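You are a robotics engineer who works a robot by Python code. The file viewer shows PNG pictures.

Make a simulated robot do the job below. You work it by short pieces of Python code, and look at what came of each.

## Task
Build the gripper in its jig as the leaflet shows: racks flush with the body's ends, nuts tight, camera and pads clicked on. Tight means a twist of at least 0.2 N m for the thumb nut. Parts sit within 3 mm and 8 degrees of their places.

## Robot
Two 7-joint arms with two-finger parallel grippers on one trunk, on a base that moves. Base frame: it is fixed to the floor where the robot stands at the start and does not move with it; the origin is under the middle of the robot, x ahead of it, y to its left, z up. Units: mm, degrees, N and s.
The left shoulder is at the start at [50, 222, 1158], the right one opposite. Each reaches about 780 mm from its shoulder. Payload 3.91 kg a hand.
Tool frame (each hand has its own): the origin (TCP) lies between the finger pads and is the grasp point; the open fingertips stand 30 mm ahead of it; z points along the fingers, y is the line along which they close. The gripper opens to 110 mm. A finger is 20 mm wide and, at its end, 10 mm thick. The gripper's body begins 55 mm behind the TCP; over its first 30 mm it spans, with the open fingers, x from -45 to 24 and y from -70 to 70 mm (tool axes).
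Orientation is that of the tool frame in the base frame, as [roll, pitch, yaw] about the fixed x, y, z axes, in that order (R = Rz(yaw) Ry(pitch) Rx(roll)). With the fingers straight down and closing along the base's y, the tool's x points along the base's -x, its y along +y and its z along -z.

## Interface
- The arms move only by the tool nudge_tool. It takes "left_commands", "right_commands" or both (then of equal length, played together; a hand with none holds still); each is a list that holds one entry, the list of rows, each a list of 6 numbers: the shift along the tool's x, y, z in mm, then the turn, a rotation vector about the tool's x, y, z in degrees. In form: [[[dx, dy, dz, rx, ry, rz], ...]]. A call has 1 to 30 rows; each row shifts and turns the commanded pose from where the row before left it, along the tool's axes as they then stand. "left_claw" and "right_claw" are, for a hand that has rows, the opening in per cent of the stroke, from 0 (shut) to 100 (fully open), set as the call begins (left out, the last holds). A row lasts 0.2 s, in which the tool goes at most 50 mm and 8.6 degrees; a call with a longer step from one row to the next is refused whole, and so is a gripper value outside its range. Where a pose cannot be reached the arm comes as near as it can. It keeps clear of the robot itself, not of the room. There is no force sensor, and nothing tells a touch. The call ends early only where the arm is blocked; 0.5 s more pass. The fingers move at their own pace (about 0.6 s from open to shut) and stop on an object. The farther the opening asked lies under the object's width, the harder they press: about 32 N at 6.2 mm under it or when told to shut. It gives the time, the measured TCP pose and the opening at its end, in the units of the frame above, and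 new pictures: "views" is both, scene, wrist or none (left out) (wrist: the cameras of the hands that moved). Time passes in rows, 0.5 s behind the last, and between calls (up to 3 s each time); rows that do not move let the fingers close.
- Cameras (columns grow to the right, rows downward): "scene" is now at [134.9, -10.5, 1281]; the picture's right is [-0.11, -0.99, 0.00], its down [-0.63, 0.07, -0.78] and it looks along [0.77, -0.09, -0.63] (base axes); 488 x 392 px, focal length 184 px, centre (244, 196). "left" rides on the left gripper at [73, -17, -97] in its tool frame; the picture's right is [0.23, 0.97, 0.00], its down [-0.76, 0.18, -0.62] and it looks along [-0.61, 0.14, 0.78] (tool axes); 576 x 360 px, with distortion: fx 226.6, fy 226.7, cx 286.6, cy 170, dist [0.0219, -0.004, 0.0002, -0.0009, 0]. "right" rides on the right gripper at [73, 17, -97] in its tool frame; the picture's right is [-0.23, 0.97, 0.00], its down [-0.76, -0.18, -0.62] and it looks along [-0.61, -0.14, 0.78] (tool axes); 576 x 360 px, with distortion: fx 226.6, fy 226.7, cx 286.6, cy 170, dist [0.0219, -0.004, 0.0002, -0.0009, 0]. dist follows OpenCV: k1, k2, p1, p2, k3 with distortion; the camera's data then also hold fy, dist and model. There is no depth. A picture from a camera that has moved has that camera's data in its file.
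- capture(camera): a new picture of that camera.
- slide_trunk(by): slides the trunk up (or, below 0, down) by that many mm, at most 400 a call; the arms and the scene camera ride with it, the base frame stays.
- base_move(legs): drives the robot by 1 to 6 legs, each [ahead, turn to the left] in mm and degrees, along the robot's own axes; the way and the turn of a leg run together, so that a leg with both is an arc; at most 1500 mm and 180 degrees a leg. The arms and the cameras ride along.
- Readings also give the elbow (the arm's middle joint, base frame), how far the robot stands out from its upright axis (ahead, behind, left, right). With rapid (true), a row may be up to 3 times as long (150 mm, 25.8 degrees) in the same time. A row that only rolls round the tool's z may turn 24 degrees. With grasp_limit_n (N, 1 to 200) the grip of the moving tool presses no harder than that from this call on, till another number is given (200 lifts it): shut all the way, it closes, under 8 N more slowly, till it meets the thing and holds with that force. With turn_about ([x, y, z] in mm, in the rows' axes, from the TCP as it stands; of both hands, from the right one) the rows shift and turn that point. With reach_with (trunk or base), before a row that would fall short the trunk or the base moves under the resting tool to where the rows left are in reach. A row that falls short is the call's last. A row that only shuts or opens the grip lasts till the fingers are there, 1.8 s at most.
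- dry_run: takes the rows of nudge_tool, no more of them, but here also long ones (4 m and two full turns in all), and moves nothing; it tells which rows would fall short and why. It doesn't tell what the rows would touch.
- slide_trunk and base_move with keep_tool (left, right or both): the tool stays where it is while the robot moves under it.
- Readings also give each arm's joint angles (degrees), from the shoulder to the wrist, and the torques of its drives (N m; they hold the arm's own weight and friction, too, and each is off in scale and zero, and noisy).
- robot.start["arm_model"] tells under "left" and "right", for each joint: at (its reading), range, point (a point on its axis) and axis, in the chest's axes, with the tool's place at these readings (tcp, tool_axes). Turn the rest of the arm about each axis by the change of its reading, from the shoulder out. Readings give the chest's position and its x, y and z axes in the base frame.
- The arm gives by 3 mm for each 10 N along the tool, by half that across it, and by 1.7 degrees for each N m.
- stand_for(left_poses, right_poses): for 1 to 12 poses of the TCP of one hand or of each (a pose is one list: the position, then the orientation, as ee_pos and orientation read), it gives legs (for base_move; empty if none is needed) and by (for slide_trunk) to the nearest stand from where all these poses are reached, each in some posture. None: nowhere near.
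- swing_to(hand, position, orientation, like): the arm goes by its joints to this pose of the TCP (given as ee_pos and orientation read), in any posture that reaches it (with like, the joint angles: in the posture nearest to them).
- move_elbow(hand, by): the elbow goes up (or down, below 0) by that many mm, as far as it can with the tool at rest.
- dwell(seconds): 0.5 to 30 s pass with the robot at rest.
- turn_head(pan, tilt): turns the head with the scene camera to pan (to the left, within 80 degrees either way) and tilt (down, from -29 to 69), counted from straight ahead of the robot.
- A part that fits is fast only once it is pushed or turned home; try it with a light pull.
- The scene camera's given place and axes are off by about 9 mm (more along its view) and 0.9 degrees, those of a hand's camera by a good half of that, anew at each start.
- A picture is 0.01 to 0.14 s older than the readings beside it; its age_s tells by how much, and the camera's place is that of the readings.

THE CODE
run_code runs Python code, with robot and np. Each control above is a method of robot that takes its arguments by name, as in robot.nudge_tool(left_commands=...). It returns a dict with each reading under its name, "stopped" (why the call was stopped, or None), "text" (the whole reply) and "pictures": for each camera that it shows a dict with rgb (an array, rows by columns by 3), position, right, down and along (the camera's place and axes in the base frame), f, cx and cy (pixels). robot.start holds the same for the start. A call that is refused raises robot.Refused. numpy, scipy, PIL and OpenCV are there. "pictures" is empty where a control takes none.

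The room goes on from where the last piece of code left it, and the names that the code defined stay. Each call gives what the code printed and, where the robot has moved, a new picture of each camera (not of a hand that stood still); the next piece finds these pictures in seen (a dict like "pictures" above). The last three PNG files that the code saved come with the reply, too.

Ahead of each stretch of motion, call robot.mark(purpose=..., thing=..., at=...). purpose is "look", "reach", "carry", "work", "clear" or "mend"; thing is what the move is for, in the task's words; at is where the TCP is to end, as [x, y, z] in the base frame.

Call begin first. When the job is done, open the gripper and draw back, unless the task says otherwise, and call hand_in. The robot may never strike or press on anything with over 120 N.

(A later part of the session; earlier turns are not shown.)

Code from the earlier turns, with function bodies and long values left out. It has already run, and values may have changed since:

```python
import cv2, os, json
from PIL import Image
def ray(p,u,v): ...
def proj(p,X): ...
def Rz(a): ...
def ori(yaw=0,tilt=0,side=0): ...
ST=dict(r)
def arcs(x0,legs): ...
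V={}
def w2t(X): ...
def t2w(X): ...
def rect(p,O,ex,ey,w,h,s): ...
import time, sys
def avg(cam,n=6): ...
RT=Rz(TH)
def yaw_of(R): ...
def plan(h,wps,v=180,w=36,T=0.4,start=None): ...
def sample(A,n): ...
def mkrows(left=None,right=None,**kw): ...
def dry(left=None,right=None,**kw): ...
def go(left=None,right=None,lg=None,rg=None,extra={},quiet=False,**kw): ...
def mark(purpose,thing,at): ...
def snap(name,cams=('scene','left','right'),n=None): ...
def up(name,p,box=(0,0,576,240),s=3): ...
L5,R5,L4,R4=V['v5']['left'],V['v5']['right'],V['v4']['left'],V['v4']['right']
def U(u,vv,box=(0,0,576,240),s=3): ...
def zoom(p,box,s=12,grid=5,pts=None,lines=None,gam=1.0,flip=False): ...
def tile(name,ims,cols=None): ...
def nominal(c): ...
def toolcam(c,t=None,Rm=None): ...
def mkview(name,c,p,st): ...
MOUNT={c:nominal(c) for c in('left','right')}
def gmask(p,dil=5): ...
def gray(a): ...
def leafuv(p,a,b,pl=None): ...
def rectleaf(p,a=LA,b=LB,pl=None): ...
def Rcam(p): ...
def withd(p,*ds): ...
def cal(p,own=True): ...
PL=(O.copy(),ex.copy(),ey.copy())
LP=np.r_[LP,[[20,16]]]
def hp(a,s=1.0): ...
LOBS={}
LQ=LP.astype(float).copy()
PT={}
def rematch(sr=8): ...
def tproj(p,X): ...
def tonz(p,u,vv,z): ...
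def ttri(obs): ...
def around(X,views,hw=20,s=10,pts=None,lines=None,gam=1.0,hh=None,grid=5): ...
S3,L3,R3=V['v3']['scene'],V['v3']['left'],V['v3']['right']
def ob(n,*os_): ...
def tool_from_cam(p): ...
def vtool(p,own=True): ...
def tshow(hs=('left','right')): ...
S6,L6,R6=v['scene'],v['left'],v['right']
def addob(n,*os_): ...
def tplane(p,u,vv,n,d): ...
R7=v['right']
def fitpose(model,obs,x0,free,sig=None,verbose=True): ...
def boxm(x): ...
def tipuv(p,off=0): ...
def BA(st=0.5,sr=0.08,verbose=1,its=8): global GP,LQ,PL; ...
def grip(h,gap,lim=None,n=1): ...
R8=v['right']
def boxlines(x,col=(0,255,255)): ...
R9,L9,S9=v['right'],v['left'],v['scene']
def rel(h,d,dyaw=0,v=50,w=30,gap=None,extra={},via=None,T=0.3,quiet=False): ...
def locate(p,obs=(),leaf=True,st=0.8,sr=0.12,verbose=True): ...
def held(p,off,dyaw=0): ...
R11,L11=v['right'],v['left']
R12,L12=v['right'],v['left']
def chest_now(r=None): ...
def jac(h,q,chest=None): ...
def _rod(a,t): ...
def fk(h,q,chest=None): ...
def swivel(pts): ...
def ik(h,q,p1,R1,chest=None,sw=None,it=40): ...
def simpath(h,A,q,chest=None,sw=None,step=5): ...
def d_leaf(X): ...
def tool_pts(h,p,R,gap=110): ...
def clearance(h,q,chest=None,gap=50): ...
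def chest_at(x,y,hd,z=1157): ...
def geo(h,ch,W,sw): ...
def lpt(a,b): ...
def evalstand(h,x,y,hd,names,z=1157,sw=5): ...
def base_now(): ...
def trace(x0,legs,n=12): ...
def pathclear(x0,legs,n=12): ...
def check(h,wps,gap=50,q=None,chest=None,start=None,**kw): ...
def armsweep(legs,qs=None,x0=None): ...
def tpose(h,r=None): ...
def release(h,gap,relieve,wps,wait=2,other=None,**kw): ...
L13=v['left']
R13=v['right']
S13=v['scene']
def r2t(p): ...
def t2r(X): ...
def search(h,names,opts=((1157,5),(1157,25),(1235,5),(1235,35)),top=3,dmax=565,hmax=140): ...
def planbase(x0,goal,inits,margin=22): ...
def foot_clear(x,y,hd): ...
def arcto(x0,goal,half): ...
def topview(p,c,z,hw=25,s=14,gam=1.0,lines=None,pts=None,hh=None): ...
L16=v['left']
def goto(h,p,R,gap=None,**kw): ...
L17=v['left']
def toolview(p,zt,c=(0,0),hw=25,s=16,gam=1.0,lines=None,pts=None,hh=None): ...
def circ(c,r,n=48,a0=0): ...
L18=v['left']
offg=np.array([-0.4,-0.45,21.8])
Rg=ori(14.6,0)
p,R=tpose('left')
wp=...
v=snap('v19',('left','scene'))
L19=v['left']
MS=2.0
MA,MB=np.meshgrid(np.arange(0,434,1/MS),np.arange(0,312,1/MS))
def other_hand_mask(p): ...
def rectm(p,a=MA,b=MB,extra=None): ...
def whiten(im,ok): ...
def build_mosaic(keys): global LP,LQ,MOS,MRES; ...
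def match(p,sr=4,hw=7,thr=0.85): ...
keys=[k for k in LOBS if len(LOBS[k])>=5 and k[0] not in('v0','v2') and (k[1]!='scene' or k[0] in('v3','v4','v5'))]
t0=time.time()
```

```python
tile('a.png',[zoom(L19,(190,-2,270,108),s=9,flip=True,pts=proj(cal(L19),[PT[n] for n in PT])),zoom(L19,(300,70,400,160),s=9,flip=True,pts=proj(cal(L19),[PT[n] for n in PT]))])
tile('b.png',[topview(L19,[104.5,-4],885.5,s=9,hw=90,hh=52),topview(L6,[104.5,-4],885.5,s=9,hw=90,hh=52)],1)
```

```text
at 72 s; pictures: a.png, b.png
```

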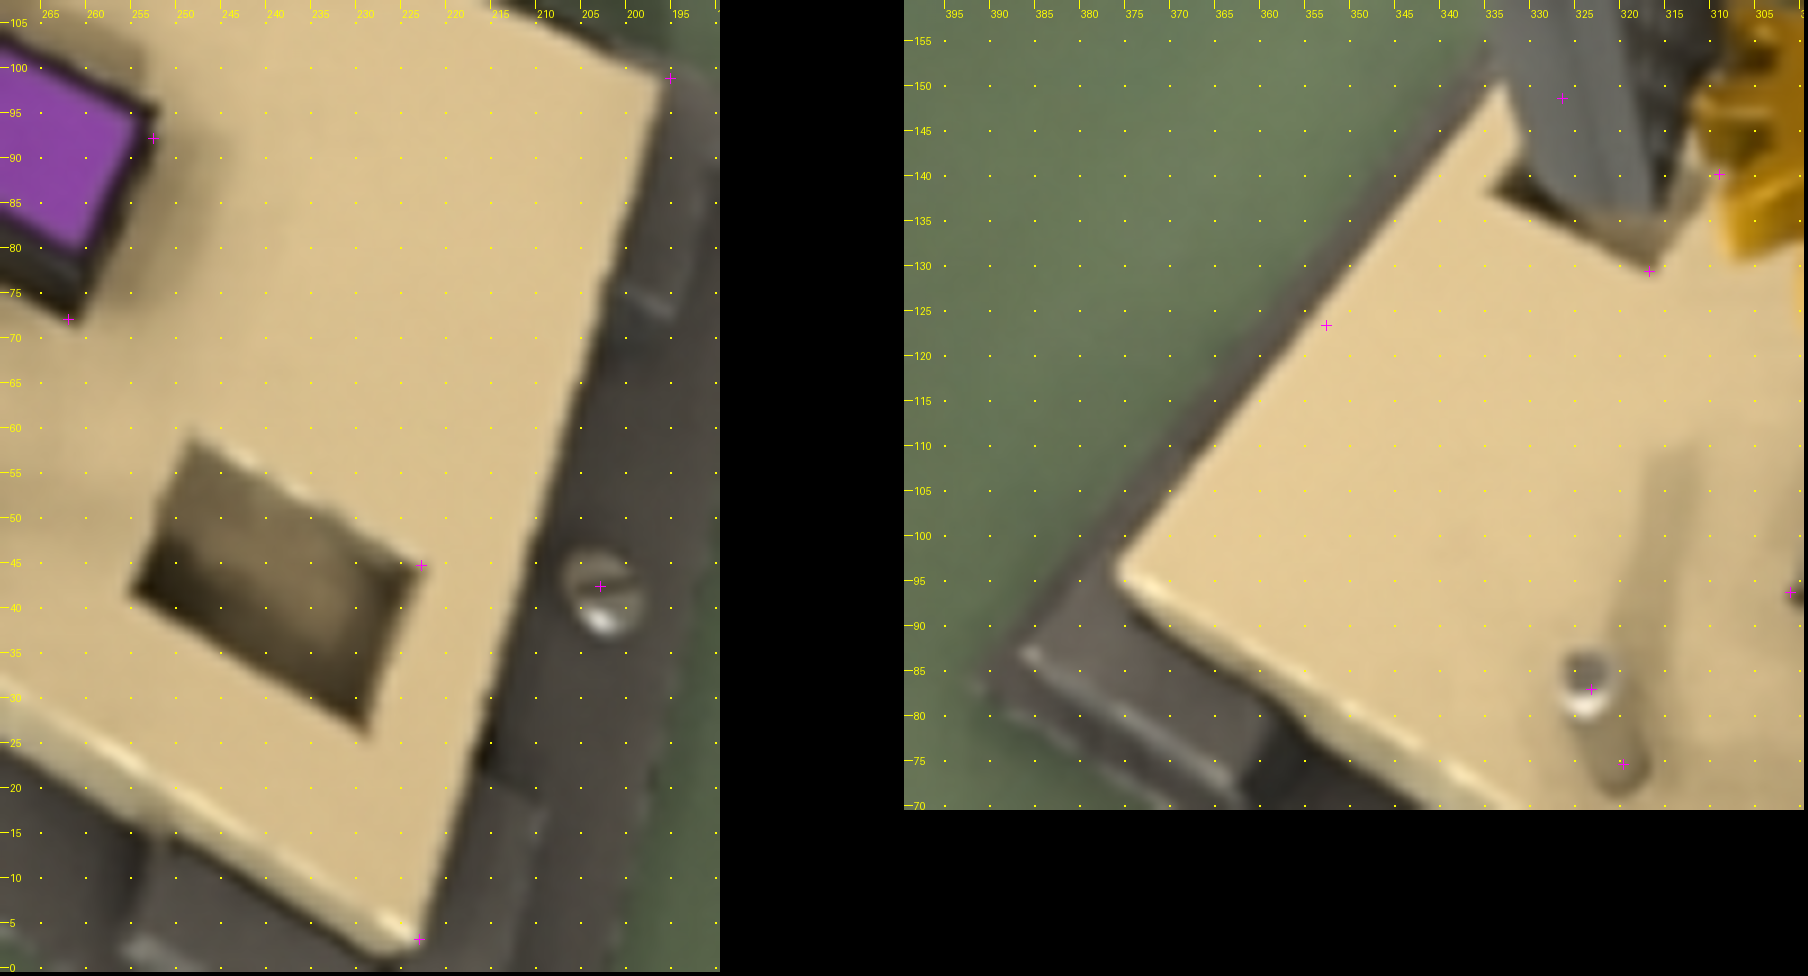

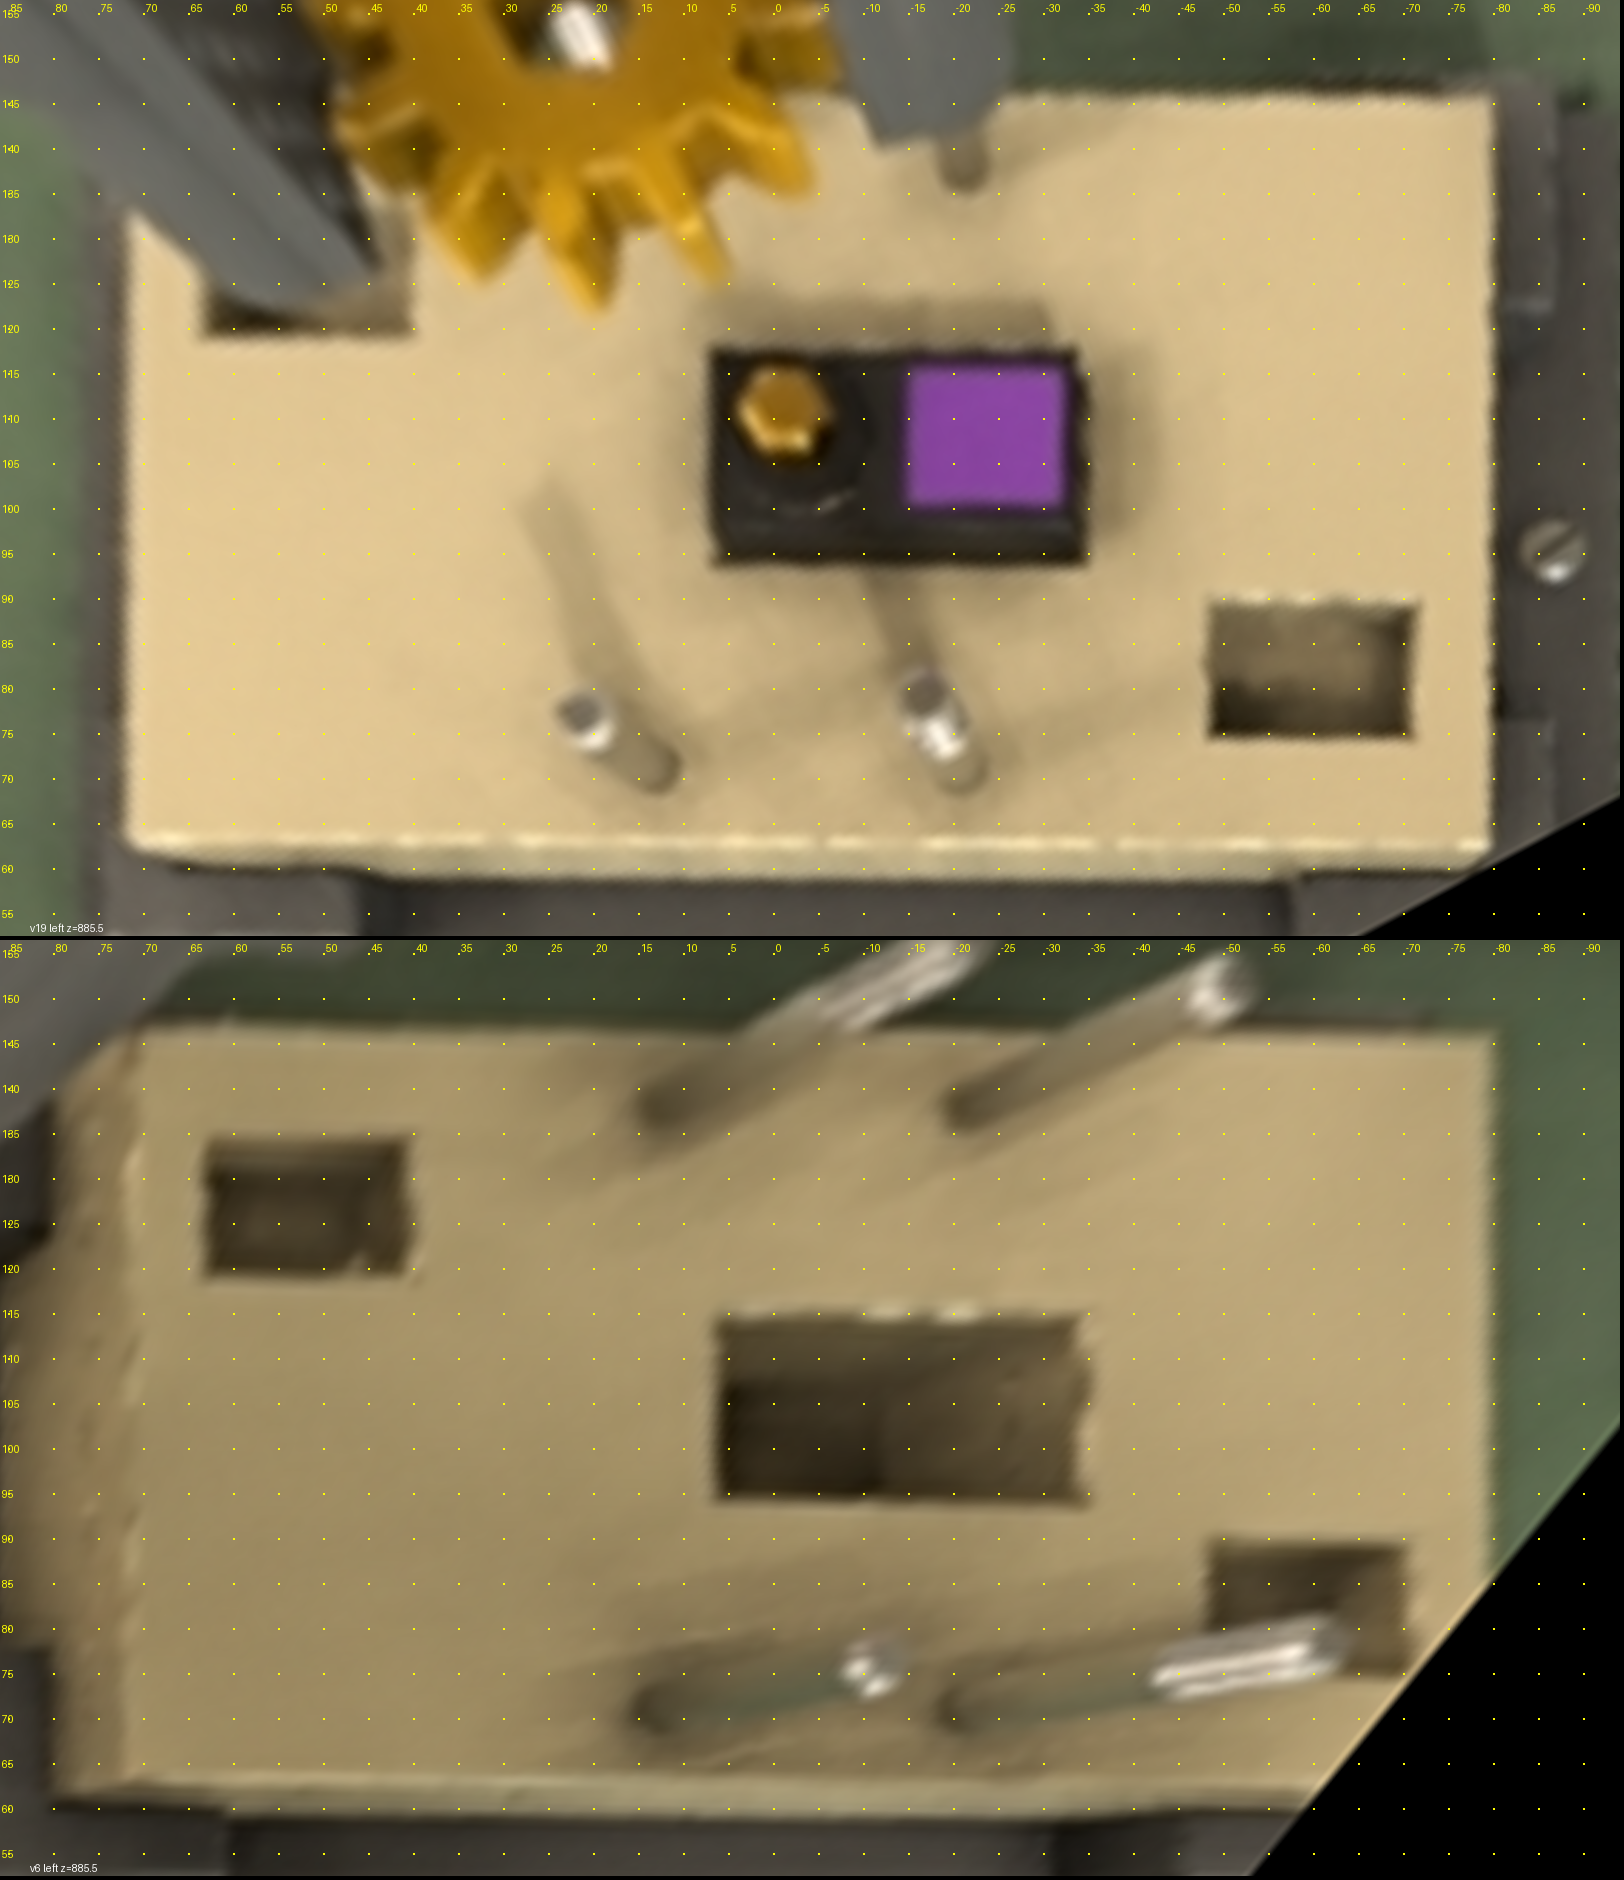

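```python
JC=np.array([104.5,-3.8,885.5]); JY=-0.25
def jig(x,y,z=0): return JC+Rz(JY)@np.array([x,y,z],float)
SH,e=ttri([(R12,288.6,136.2),(L13,73.6,92.6),(L19,285.2,105.2)]); print('shaft',np.round(SH,2),e)
def along_vert(p,u,vv,xy):
    o,d=ray(cal(p),u,vv); o=w2t(o); d=RT.T@d; t=((np.array(xy[:2])-o[:2])@d[:2])/(d[:2]@d[:2]); X=o+t*d; return np.round(X,2),round(np.linalg.norm(X[:2]-xy[:2]),2)
for n,p,u,vv,xy in [('FL',L19,323.9,84.9,jig(-33.6,17)),('FR',L19,286.3,66.3,jig(-33.6,-17)),('FL',R9,237.7,86.5,jig(-33.6,17)),('BR',R9,331.8,111.7,jig(33.6,-17)),('BL',R9,330,71.3,jig(33.6,17)),('FL',L6,59.8,58.3,jig(-33.6,17))]: print(n,along_vert(p,u,vv,xy))
print(ttri([(L19,323.9,84.9),(R9,237.7,86.5)]))
tile('a.png',[toolview(L19,21.8,s=20,gam=.8,lines=[(circ([-.4,-.45],16.7),(0,255,255)),(circ([-.4,-.45],4.9,6,-15),(0,255,255))])])
tp,tR=vtool(L19); gc=tp+tR@offg; print(gc,yaw_of(tR))
d=np.r_[SH[:2]-gc[:2],SH[2]+3.5+9.7-gc[2]]; print(d)
rel('left',d,dyaw=14.75-yaw_of(tR),via=[d[0],d[1],d[2]*.55],v=60)
v=snap('v20',('left',)); L20=v['left']; locate(L20)
tp,tR=vtool(L20); gc=tp+tR@offg; print(np.round(gc,2),yaw_of(tR),'error',np.round(SH[:2]-gc[:2],2))
```

```text
shaft [105.1  -4.4 902.6] [0.4, 0.2, 0.2]
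FL (array([ 71.2,  13.2, 914.6]), np.float64(0.28))
FR (array([ 71. , -21. , 923.9]), np.float64(0.4))
FL (array([ 71.3,  13. , 914.2]), np.float64(0.51))
BR (array([137.8, -21. , 914.4]), np.float64(0.19))
BL (array([137.8,  12.9, 925.2]), np.float64(0.34))
FL (array([ 70.8,  13.3, 914.6]), np.float64(0.14))
(array([ 71.3,  13.1, 914.5]), [0.1, 0.1])
[103.2  -4.4 978. ] 14.44984326177647
[  1.9   0.  -62.3]
left [105.35, -3.77, 937.35] read [105.7  -4.2 937.5] yaw 14.85 z-axis [0.16, 0.03] gap 32.5 
   q [90.7, 26.3, -98.7, 58.1, -85.1, 83.2, -54.7] tq [14.01, -0.52, 4.44, 0.23, -0.16, -0.18, 0.19] elb [ 187.5  270.6 1162.5]
t 73.9 stopped None base [-205.8  524.9] -79.0 chest [-206.3  526.7 1159.2]
('v20', 'left') n 43 corr [ 0.4  0.3 -0. ] [-0.05, 0.01, 0.05] rms 0.14 pts [] tool [105.63, -3.09, 937.32]
[106.2  -3.4 915.5] 14.816387637729042 error [-1.1 -1. ]
at 74 s; pictures: scene, left, a.png
```

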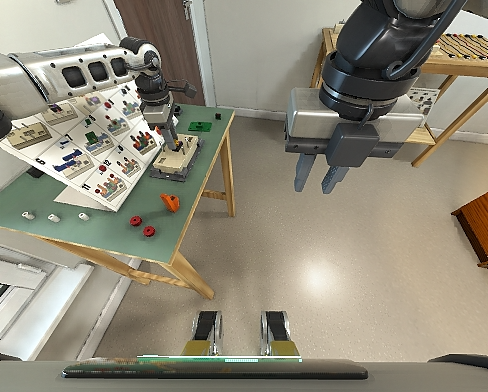

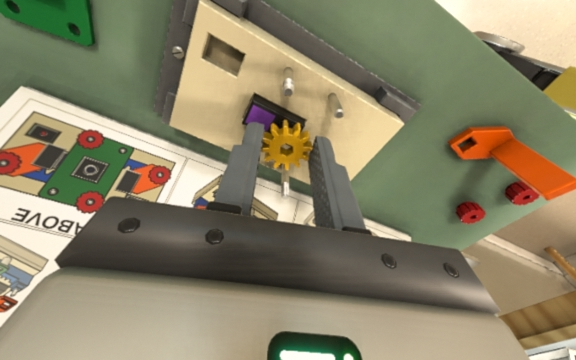

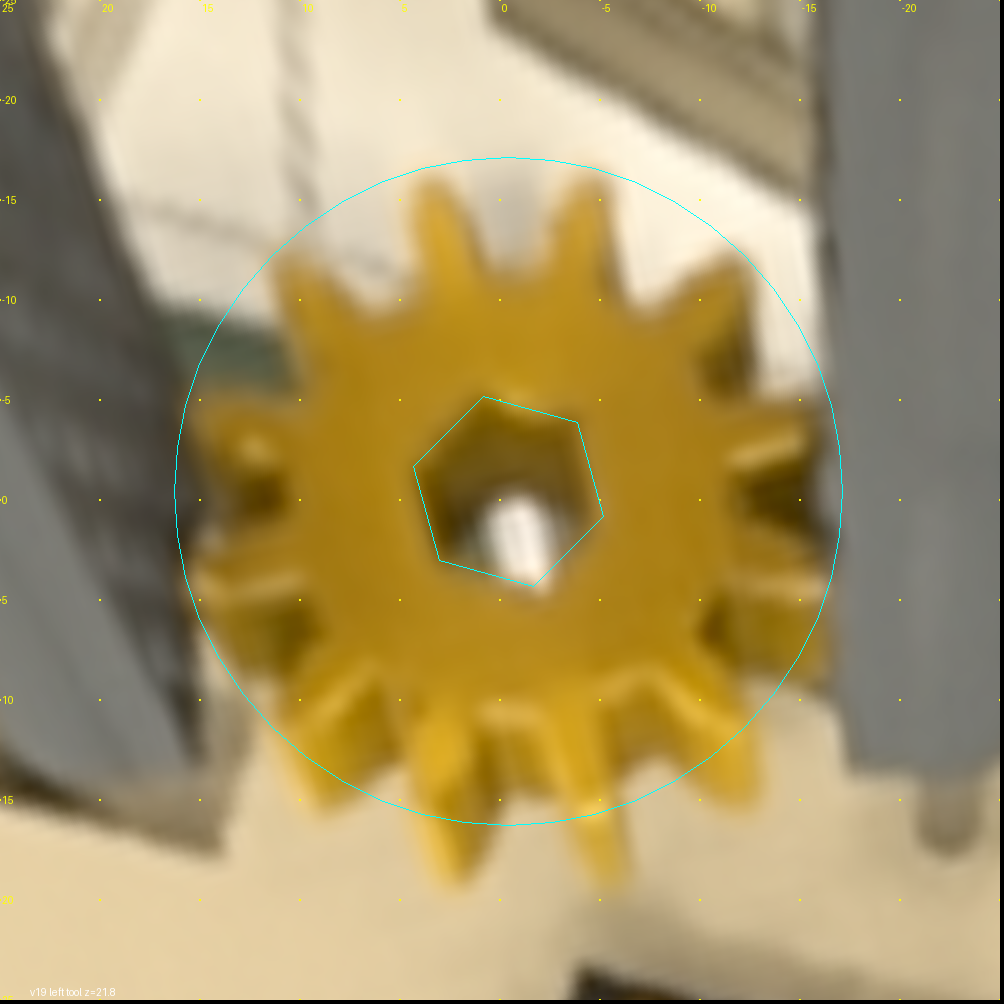

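```python
offg=np.array([-1.3,-0.25,23.3])
def gearlines(p):
    tp,tR=vtool(p); f=lambda L:[tp+tR@q for q in L]
    return [(f(circ(offg,4.95,6,-15)),(0,255,255)),(f(circ(offg+[0,0,8],4.95,6,-15)),(0,128,255)),(f(circ(offg,16.6)),(0,255,255)),(circ(SH,3.7,6,30),(255,0,255)),(circ(SH-[0,0,1],4.7,6,30),(255,0,0))]
tp,tR=vtool(L20); gc=tp+tR@offg; print(gc,SH[:2]-gc[:2])
tile('a.png',around(gc,[L20],hw=28,s=16,gam=.7,lines=gearlines(L20))+around(gc,[L20],hw=28,s=16,gam=.7))
```

```text
[107.  -3. 914.] [-1.9 -1.4]
at 74 s; pictures: a.png
```

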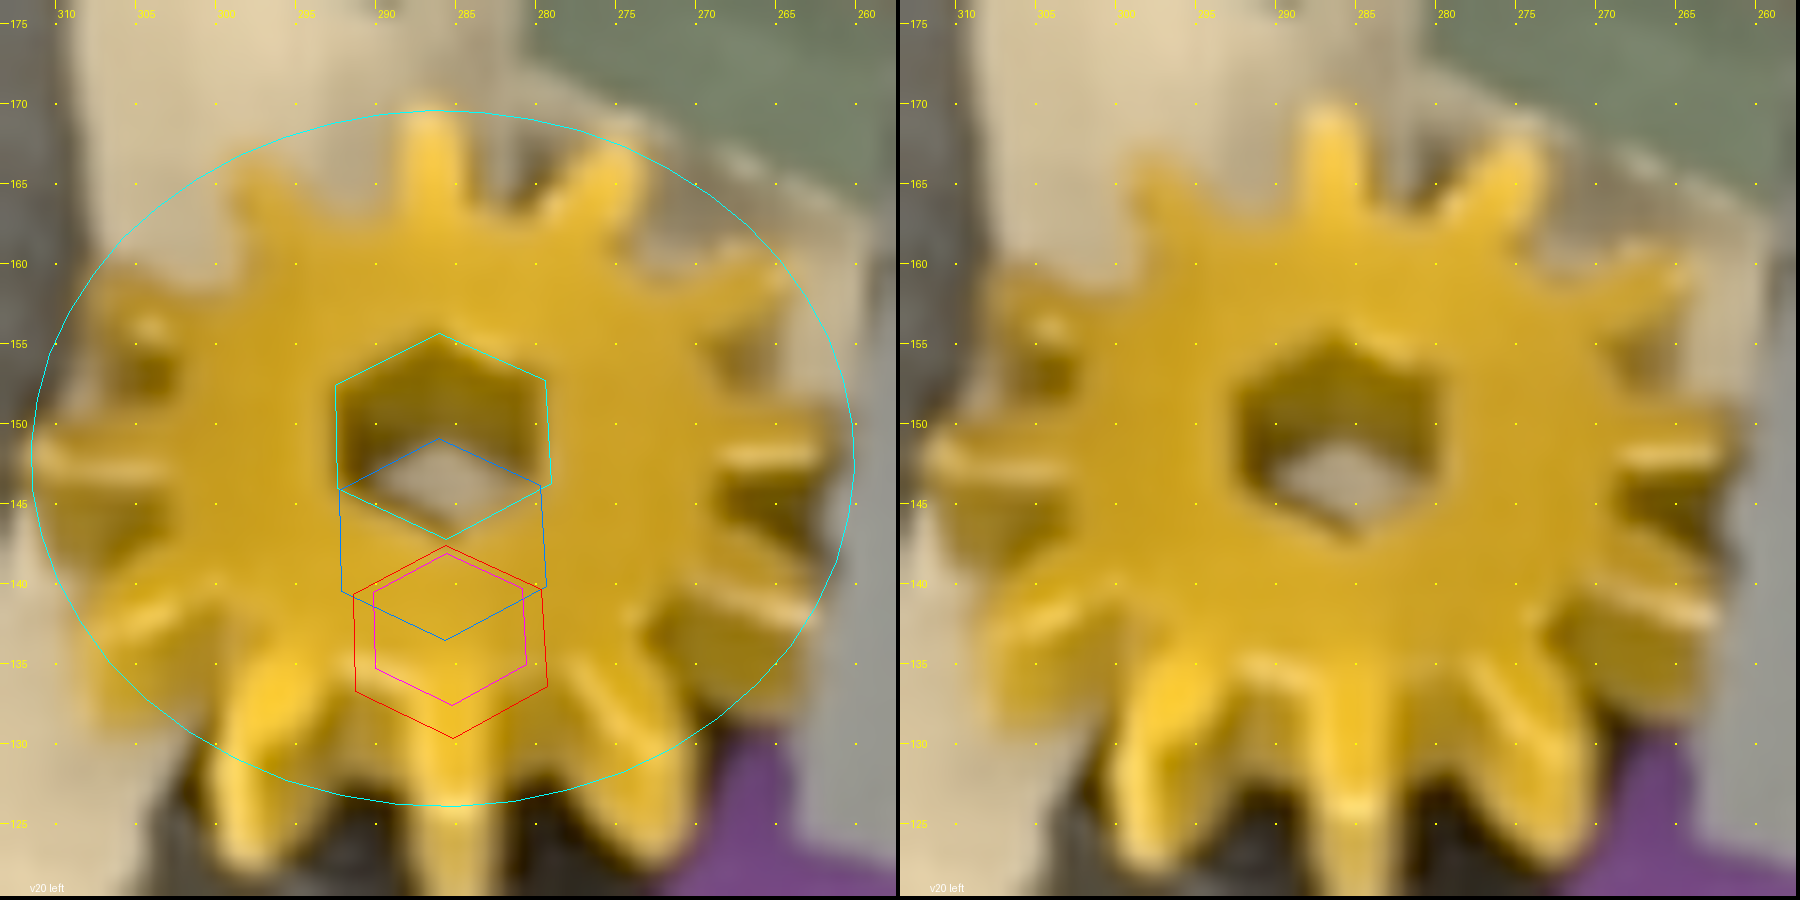

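```python
def force(h,r0,r1=None):
    """change of the outside force on the tool (N, table frame) and torque, between two readings"""
    r1=r1 or ST; J=jac(h,r1[h+'_joint angles'],chest_now(r1)); J[:3]/=1000
    dt=np.array(r1[h+'_joint torques'])-np.array(r0[h+'_joint torques']); W=np.diag(1/np.array([.5,.7,.3,.4,.12,.1,.05]))
    A=W@J.T[:,[0,1,2,5]]; f=np.linalg.lstsq(np.r_[A,np.diag([.03,.03,.01,.3])],np.r_[-W@dt,np.zeros(4)],rcond=None)[0]; return np.round(f[:3],1).tolist(),round(float(f[3]),2)
print(force('right',V['v11']['right']['st'],V['v12']['right']['st']))
rel('left',[-1.7,-1.3,-2.0],v=15)
v=snap('v21',('left',)); L21=v['left']; locate(L21)
tp,tR=vtool(L21); gc=tp+tR@offg; print(np.round(gc,2),yaw_of(tR),'error',np.round(SH[:2]-gc[:2],2),force('left',L20['st']))
tile('a.png',around(gc,[L21],hw=20,s=16,gam=.7,lines=gearlines(L21))+around(gc,[L21],hw=20,s=16,gam=.7))
```

```text
([-2.0, -1.6, 11.4], -0.04)
left [104.71, -4.72, 936.35] read [105.8  -4.7 938.3] yaw 14.76 z-axis [0.03, -0.01] gap 32.5 
   q [90.6, 25.9, -98.7, 57.6, -85.2, 83.2, -54.8] tq [11.93, -1.17, 3.27, -0.22, -0.02, -0.4, 0.18] elb [ 185.1  269.4 1158.2]
t 74.8 stopped None base [-205.8  525. ] -79.0 chest [-206.7  527.5 1157.8]
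('v21', 'left') n 41 corr [-0.2  1.2  0.9] [-0.09, 0.03, -0.02] rms 0.12 pts [] tool [104.99, -3.97, 937.49]
[106.3  -3.9 914.2] 14.79632591721068 error [-1.2 -0.5] ([0.5, 1.0, 4.7], -0.0)
at 75 s; pictures: scene, a.png
```

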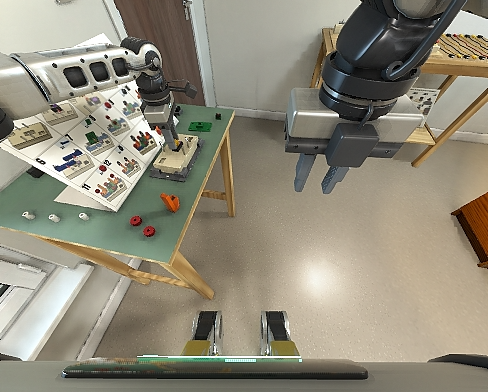

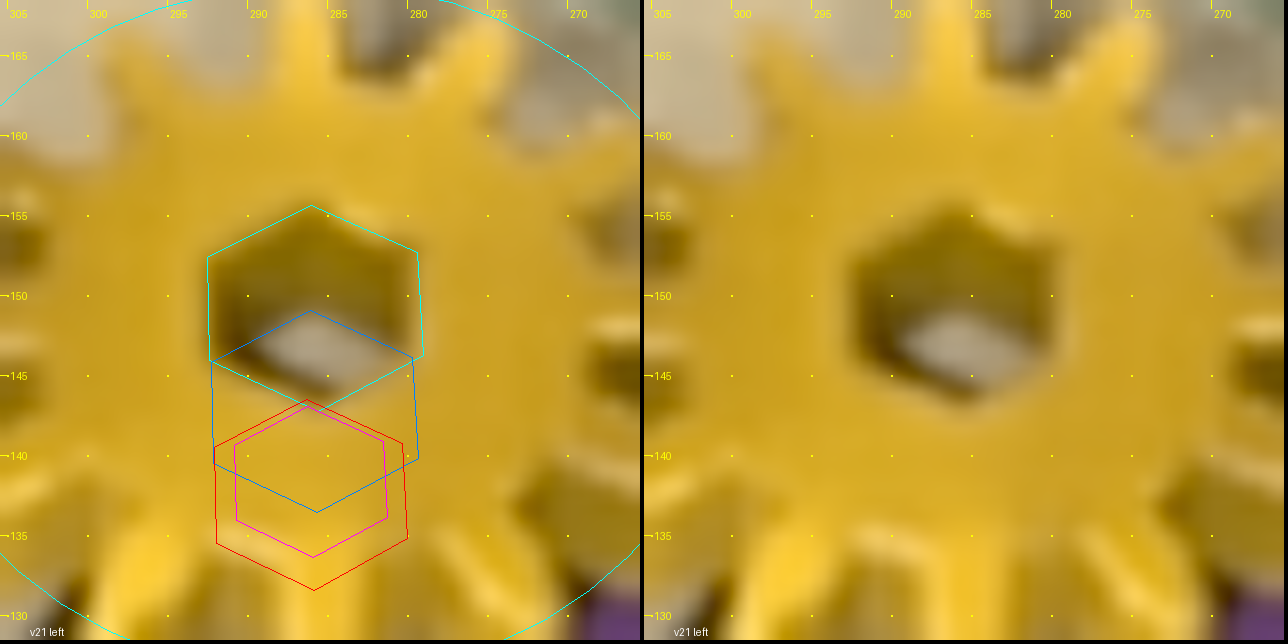

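```python
rel('left',[-1.1,-0.45,-2.0],v=15)
v=snap('v22',('left',)); L22=v['left']; locate(L22)
tp,tR=vtool(L22); gc=tp+tR@offg; print(np.round(gc,2),yaw_of(tR),'error',np.round(SH[:2]-gc[:2],2),force('left',L20['st']))
tile('a.png',around(gc,[L22],hw=20,s=16,gam=.7,lines=gearlines(L22))+around(gc,[L22],hw=20,s=16,gam=.7))
```

```text
left [104.36, -4.67, 936.38] read [105.4  -4.8 938.3] yaw 14.77 z-axis [0.06, -0.1] gap 32.5 
   q [90.6, 25.9, -98.7, 57.7, -85.3, 83.2, -54.7] tq [9.62, -1.96, 2.8, 0.12, 0.01, -0.66, 0.24] elb [ 185.1  269.4 1158.2]
t 75.5 stopped None base [-205.8  524.9] -79.0 chest [-206.8  527.7 1157.8]
('v22', 'left') n 41 corr [-0.2  1.2  0.9] [-0.1, 0.03, -0.01] rms 0.13 pts [] tool [104.55, -4.03, 937.44]
[105.9  -4.  914.1] 14.798808103713126 error [-0.8 -0.4] ([1.5, 2.2, 8.9], -0.06)
at 76 s; pictures: scene, a.png
```

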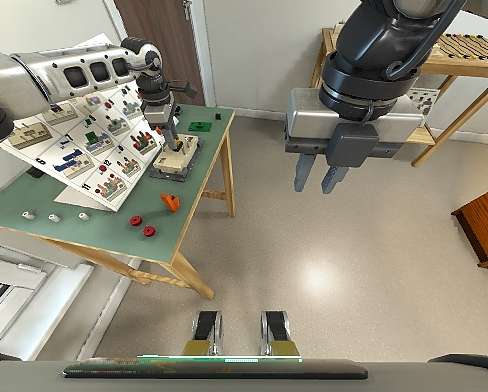

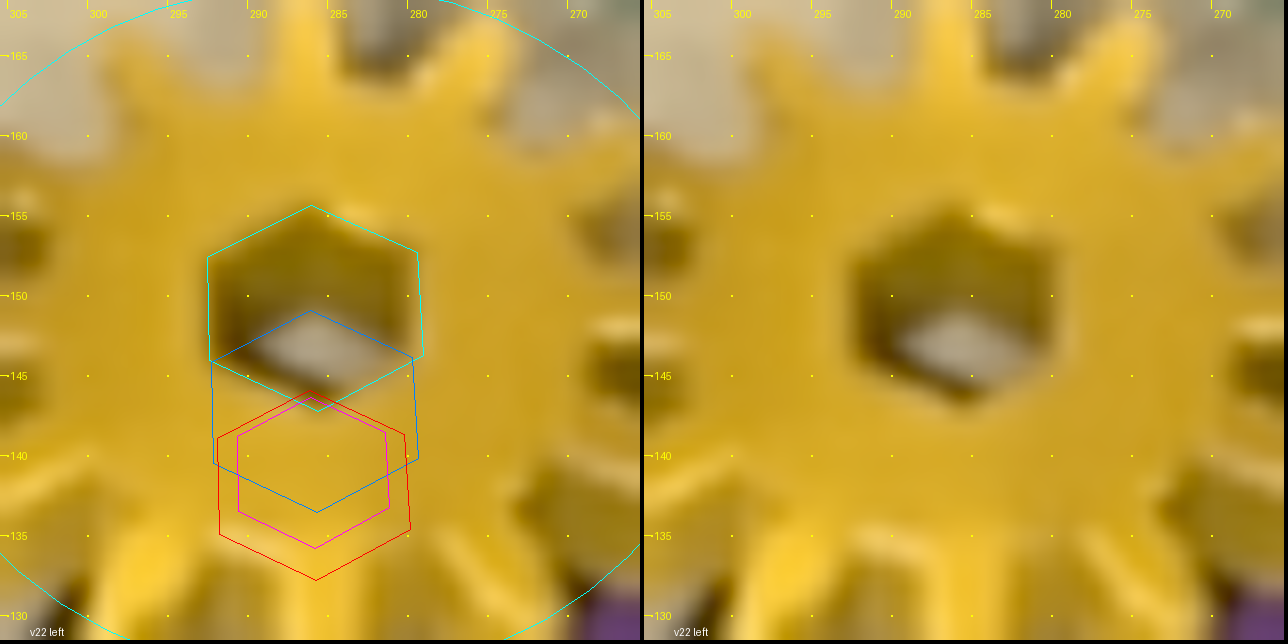

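```python
def toolray(cam,u,vv,zt):
    o,d=ray(toolcam(cam,*MOUNT[cam]),u,vv); return o+d*(zt-o[2])/d[2]
def rescale(cam,X,zt):
    o=MOUNT[cam][0]; X=np.array(X,float); return o+(X-o)*(zt-o[2])/(X[2]-o[2])
offg=rescale('left',offg,26.4); ZT=849.3
tp,tR=vtool(L22); gc=tp+tR@offg; print(offg,gc,SH[:2]-gc[:2])
rel('left',[-0.9,-0.5,3.2],v=15)
v=snap('v23',('left',)); L23=v['left']; locate(L23)
tp,tR=vtool(L23); gc=tp+tR@offg; print(np.round(gc,2),yaw_of(tR),'error',np.round(SH[:2]-gc[:2],2),force('left',L20['st']))
tile('a.png',around(gc,[L23],hw=20,s=16,gam=.7,lines=gearlines(L23))+around(gc,[L23],hw=20,s=16,gam=.7))
```

```text
[-3.3  0.2 26.4] [107.7  -3.  911. ] [-2.6 -1.3]
left [103.02, -4.79, 936.26] read [103.   -4.8 936.5] yaw 14.85 z-axis [0.34, -0.17] gap 32.5 
   q [90.6, 25.8, -98.7, 57.7, -85.3, 83.2, -54.6] tq [13.04, -1.49, 4.21, -0.15, 0.14, -0.08, 0.12] elb [ 184.9  267.3 1156.6]
t 76.2 stopped None base [-205.8  524.9] -79.0 chest [-206.6  527.3 1157.7]
('v23', 'left') n 42 corr [-0.   0.4 -0.6] [-0.05, 0.08, 0.12] rms 0.14 pts [] tool [103.18, -4.39, 937.26]
[106.4  -3.4 910.9] 14.802936176494155 error [-1.3 -1. ] ([0.9, -0.9, 1.2], 0.06)
at 76 s; pictures: scene, a.png
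```

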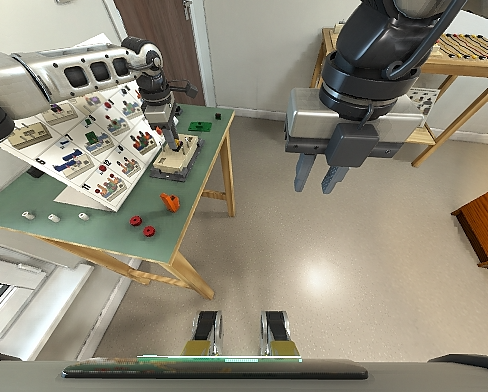

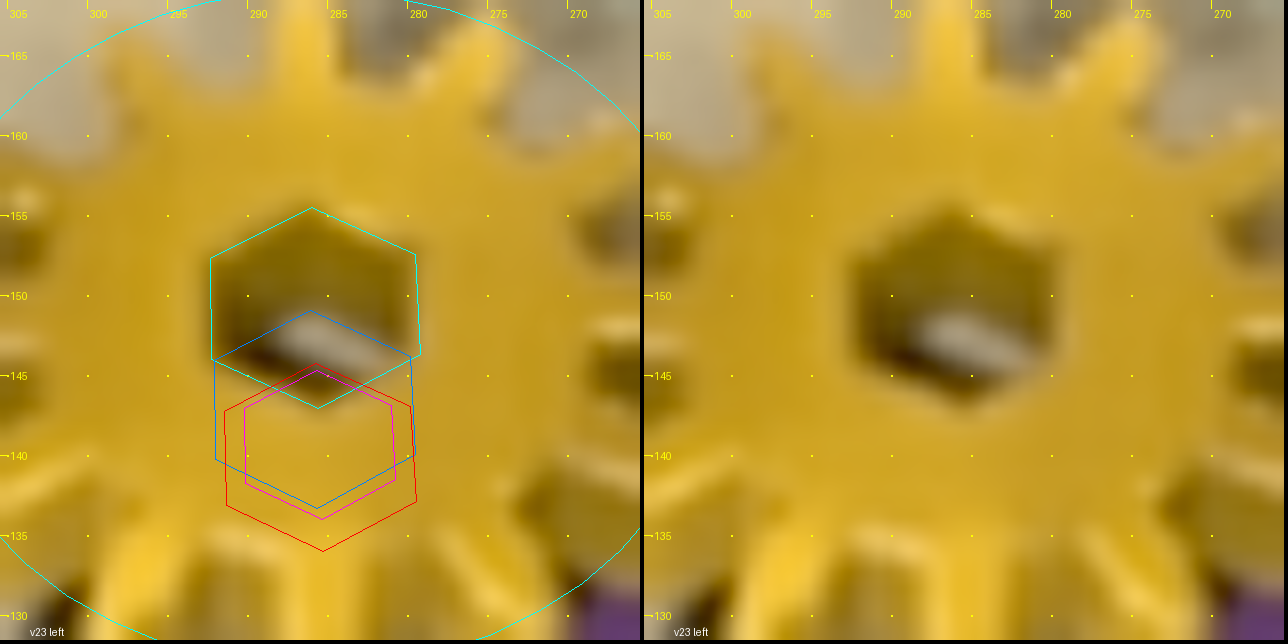

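```python
rel('left',[-1.3,-1.1,-0.8],v=15)
v=snap('v24',('left',)); L24=v['left']; locate(L24)
tp,tR=vtool(L24); gc=tp+tR@offg; print(np.round(gc,2),yaw_of(tR),'error',np.round(SH[:2]-gc[:2],2),force('left',L20['st']))
tile('a.png',around(gc,[L24],hw=20,s=16,gam=.7,lines=gearlines(L24))+around(gc,[L24],hw=20,s=16,gam=.7))
```

```text
left [100.62, -6.49, 934.36] read [101.6  -6.2 934.7] yaw 14.84 z-axis [0.12, 0.07] gap 32.5 
   q [90.4, 25.2, -98.7, 57.0, -85.2, 83.2, -54.7] tq [13.96, -1.05, 4.66, -0.64, -0.03, -0.29, 0.16] elb [ 184.2  266.6 1157.5]
t 77.1 stopped None base [-205.8  524.9] -79.0 chest [-206.5  527.  1157.7]
('v24', 'left') n 38 corr [ 0.9  1.2 -0.3] [-0.09, 0.1, 0.11] rms 0.15 pts [] tool [100.9, -5.8, 935.43]
[104.1  -4.7 909. ] 14.821749767560789 error [1.1 0.3] ([0.4, 0.5, -0.0], 0.01)
at 77 s; pictures: scene, a.png
```

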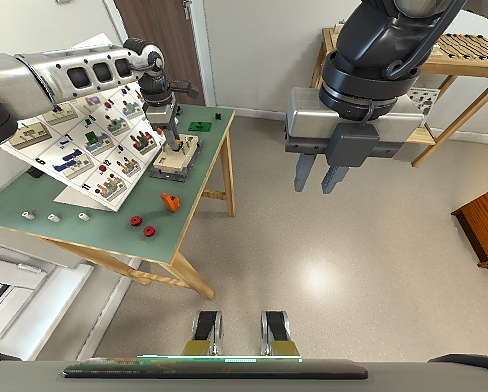

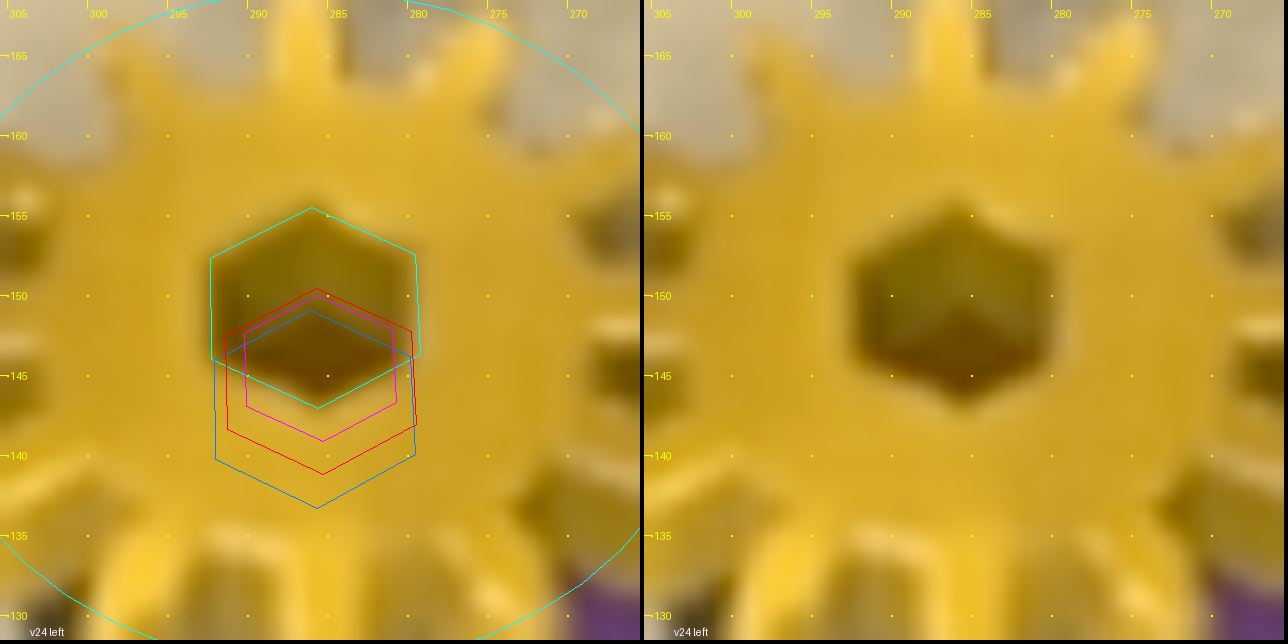

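```python
mark('work','the gear',[101.5,-5.7,928])
rel('left',[0.5,0.1,-11],v=20)
v=snap('v25',('left',)); L25=v['left']; locate(L25)
tp,tR=vtool(L25); gc=tp+tR@offg; print(np.round(gc,2),yaw_of(tR),'error',np.round(SH[:2]-gc[:2],2),force('left',L20['st']))
tile('a.png',around(gc,[L25],hw=28,s=14,gam=.7,lines=gearlines(L25))+around(gc,[L25],hw=28,s=14,gam=.7))
```

```text
left [101.32, -6.18, 928.1] read [101.7  -6.9 929.3] yaw 14.88 z-axis [0.22, -0.02] gap 32.5 
   q [89.7, 25.2, -98.8, 56.9, -85.5, 82.4, -54.8] tq [9.69, -1.46, 2.47, -0.02, -0.08, -0.58, 0.17] elb [ 183.3  267.8 1154.7]
t 78.2 stopped None base [-205.8  525. ] -79.0 chest [-206.9  527.7 1157.9]
('v25', 'left') n 36 corr [-1.1  1.   0.7] [-0.02, 0.0, 0.05] rms 0.13 pts [] tool [101.02, -5.64, 929.38]
[104.2  -4.6 903. ] 14.842876818866586 error [0.9 0.2] ([0.8, 2.0, 9.1], 0.01)
at 78 s; pictures: scene, left, a.png
```

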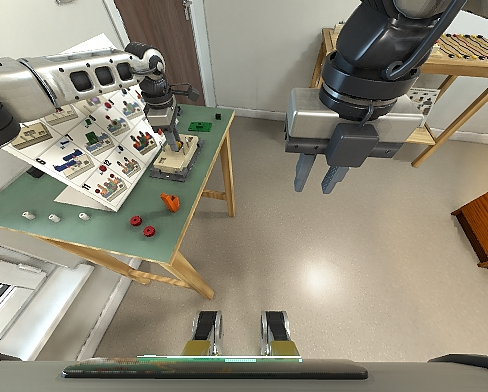

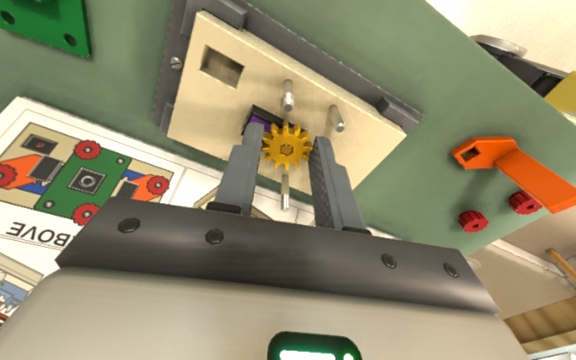

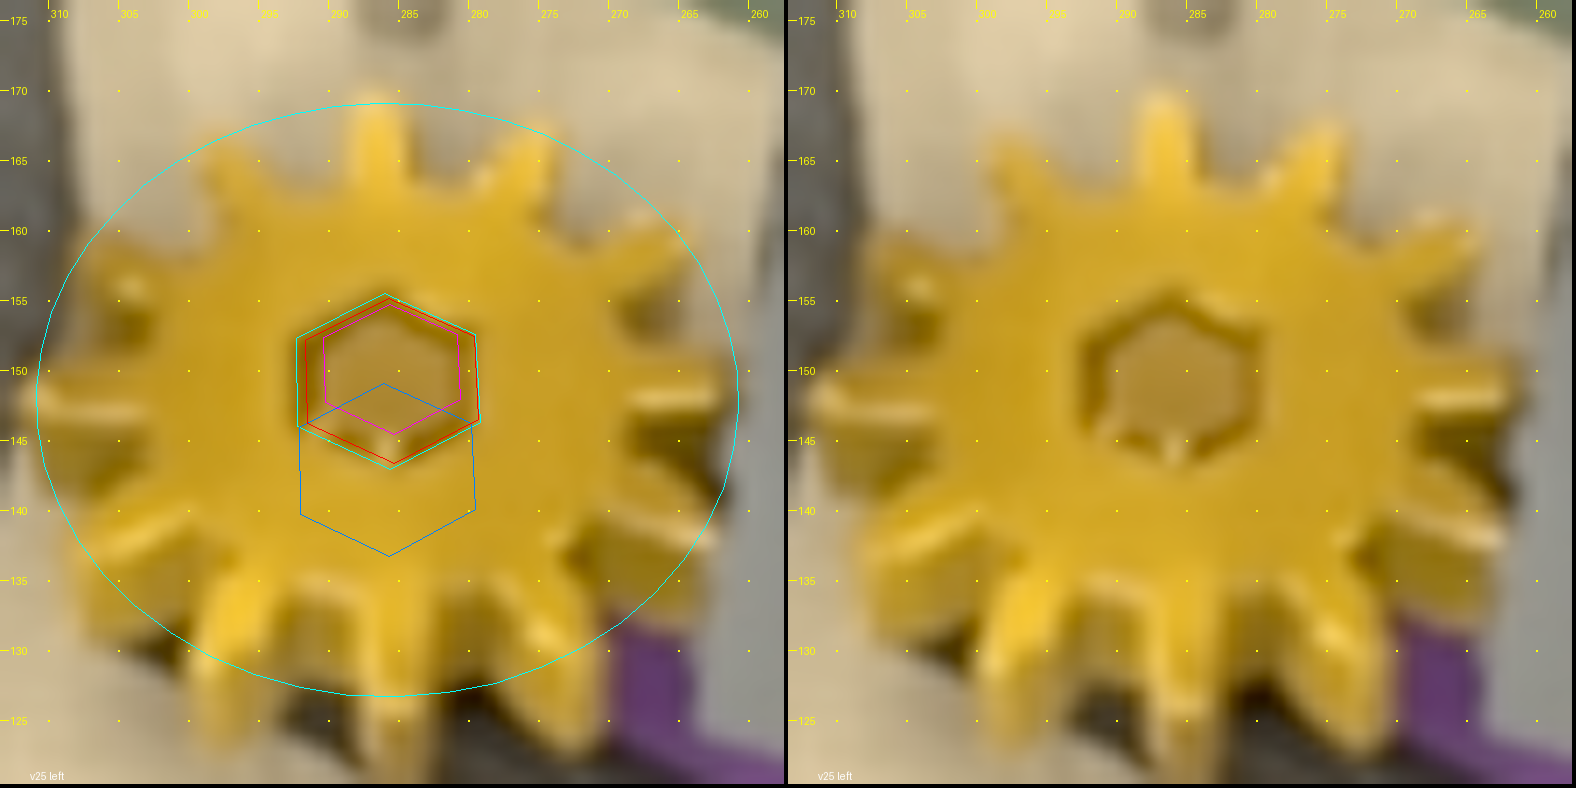

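```python
ZT=849.0
def vline(obs):
    A=[];b=[]
    for p,u,vv in obs:
        o,d=ray(cal(p),u,vv); o=w2t(o); d=RT.T@d; n=np.array([-d[1],d[0]]); n/=np.linalg.norm(n); A.append(n); b.append(n@o[:2])
    A=np.array(A); x=np.linalg.lstsq(A,b,rcond=None)[0]; return x,A@x-b
tile('a.png',[zoom(L5,(380,60,576,260),s=4,grid=10),zoom(L16,(380,60,576,300),s=4,grid=10)])
def fit2(n,obs): 
    X,e=ttri(obs); print(n,X,e); return X
tile('b.png',[topview(L5,[480,-190],865,s=6,hw=110,hh=65),topview(R3,[480,-190],865,s=6,hw=110,hh=65)],1)
tile('c.png',[topview(p,[42,-250],866,s=12,hw=22) for p in (R7,R8,R13)])
```

```text
at 78 s; pictures: a.png, b.png, c.png
```

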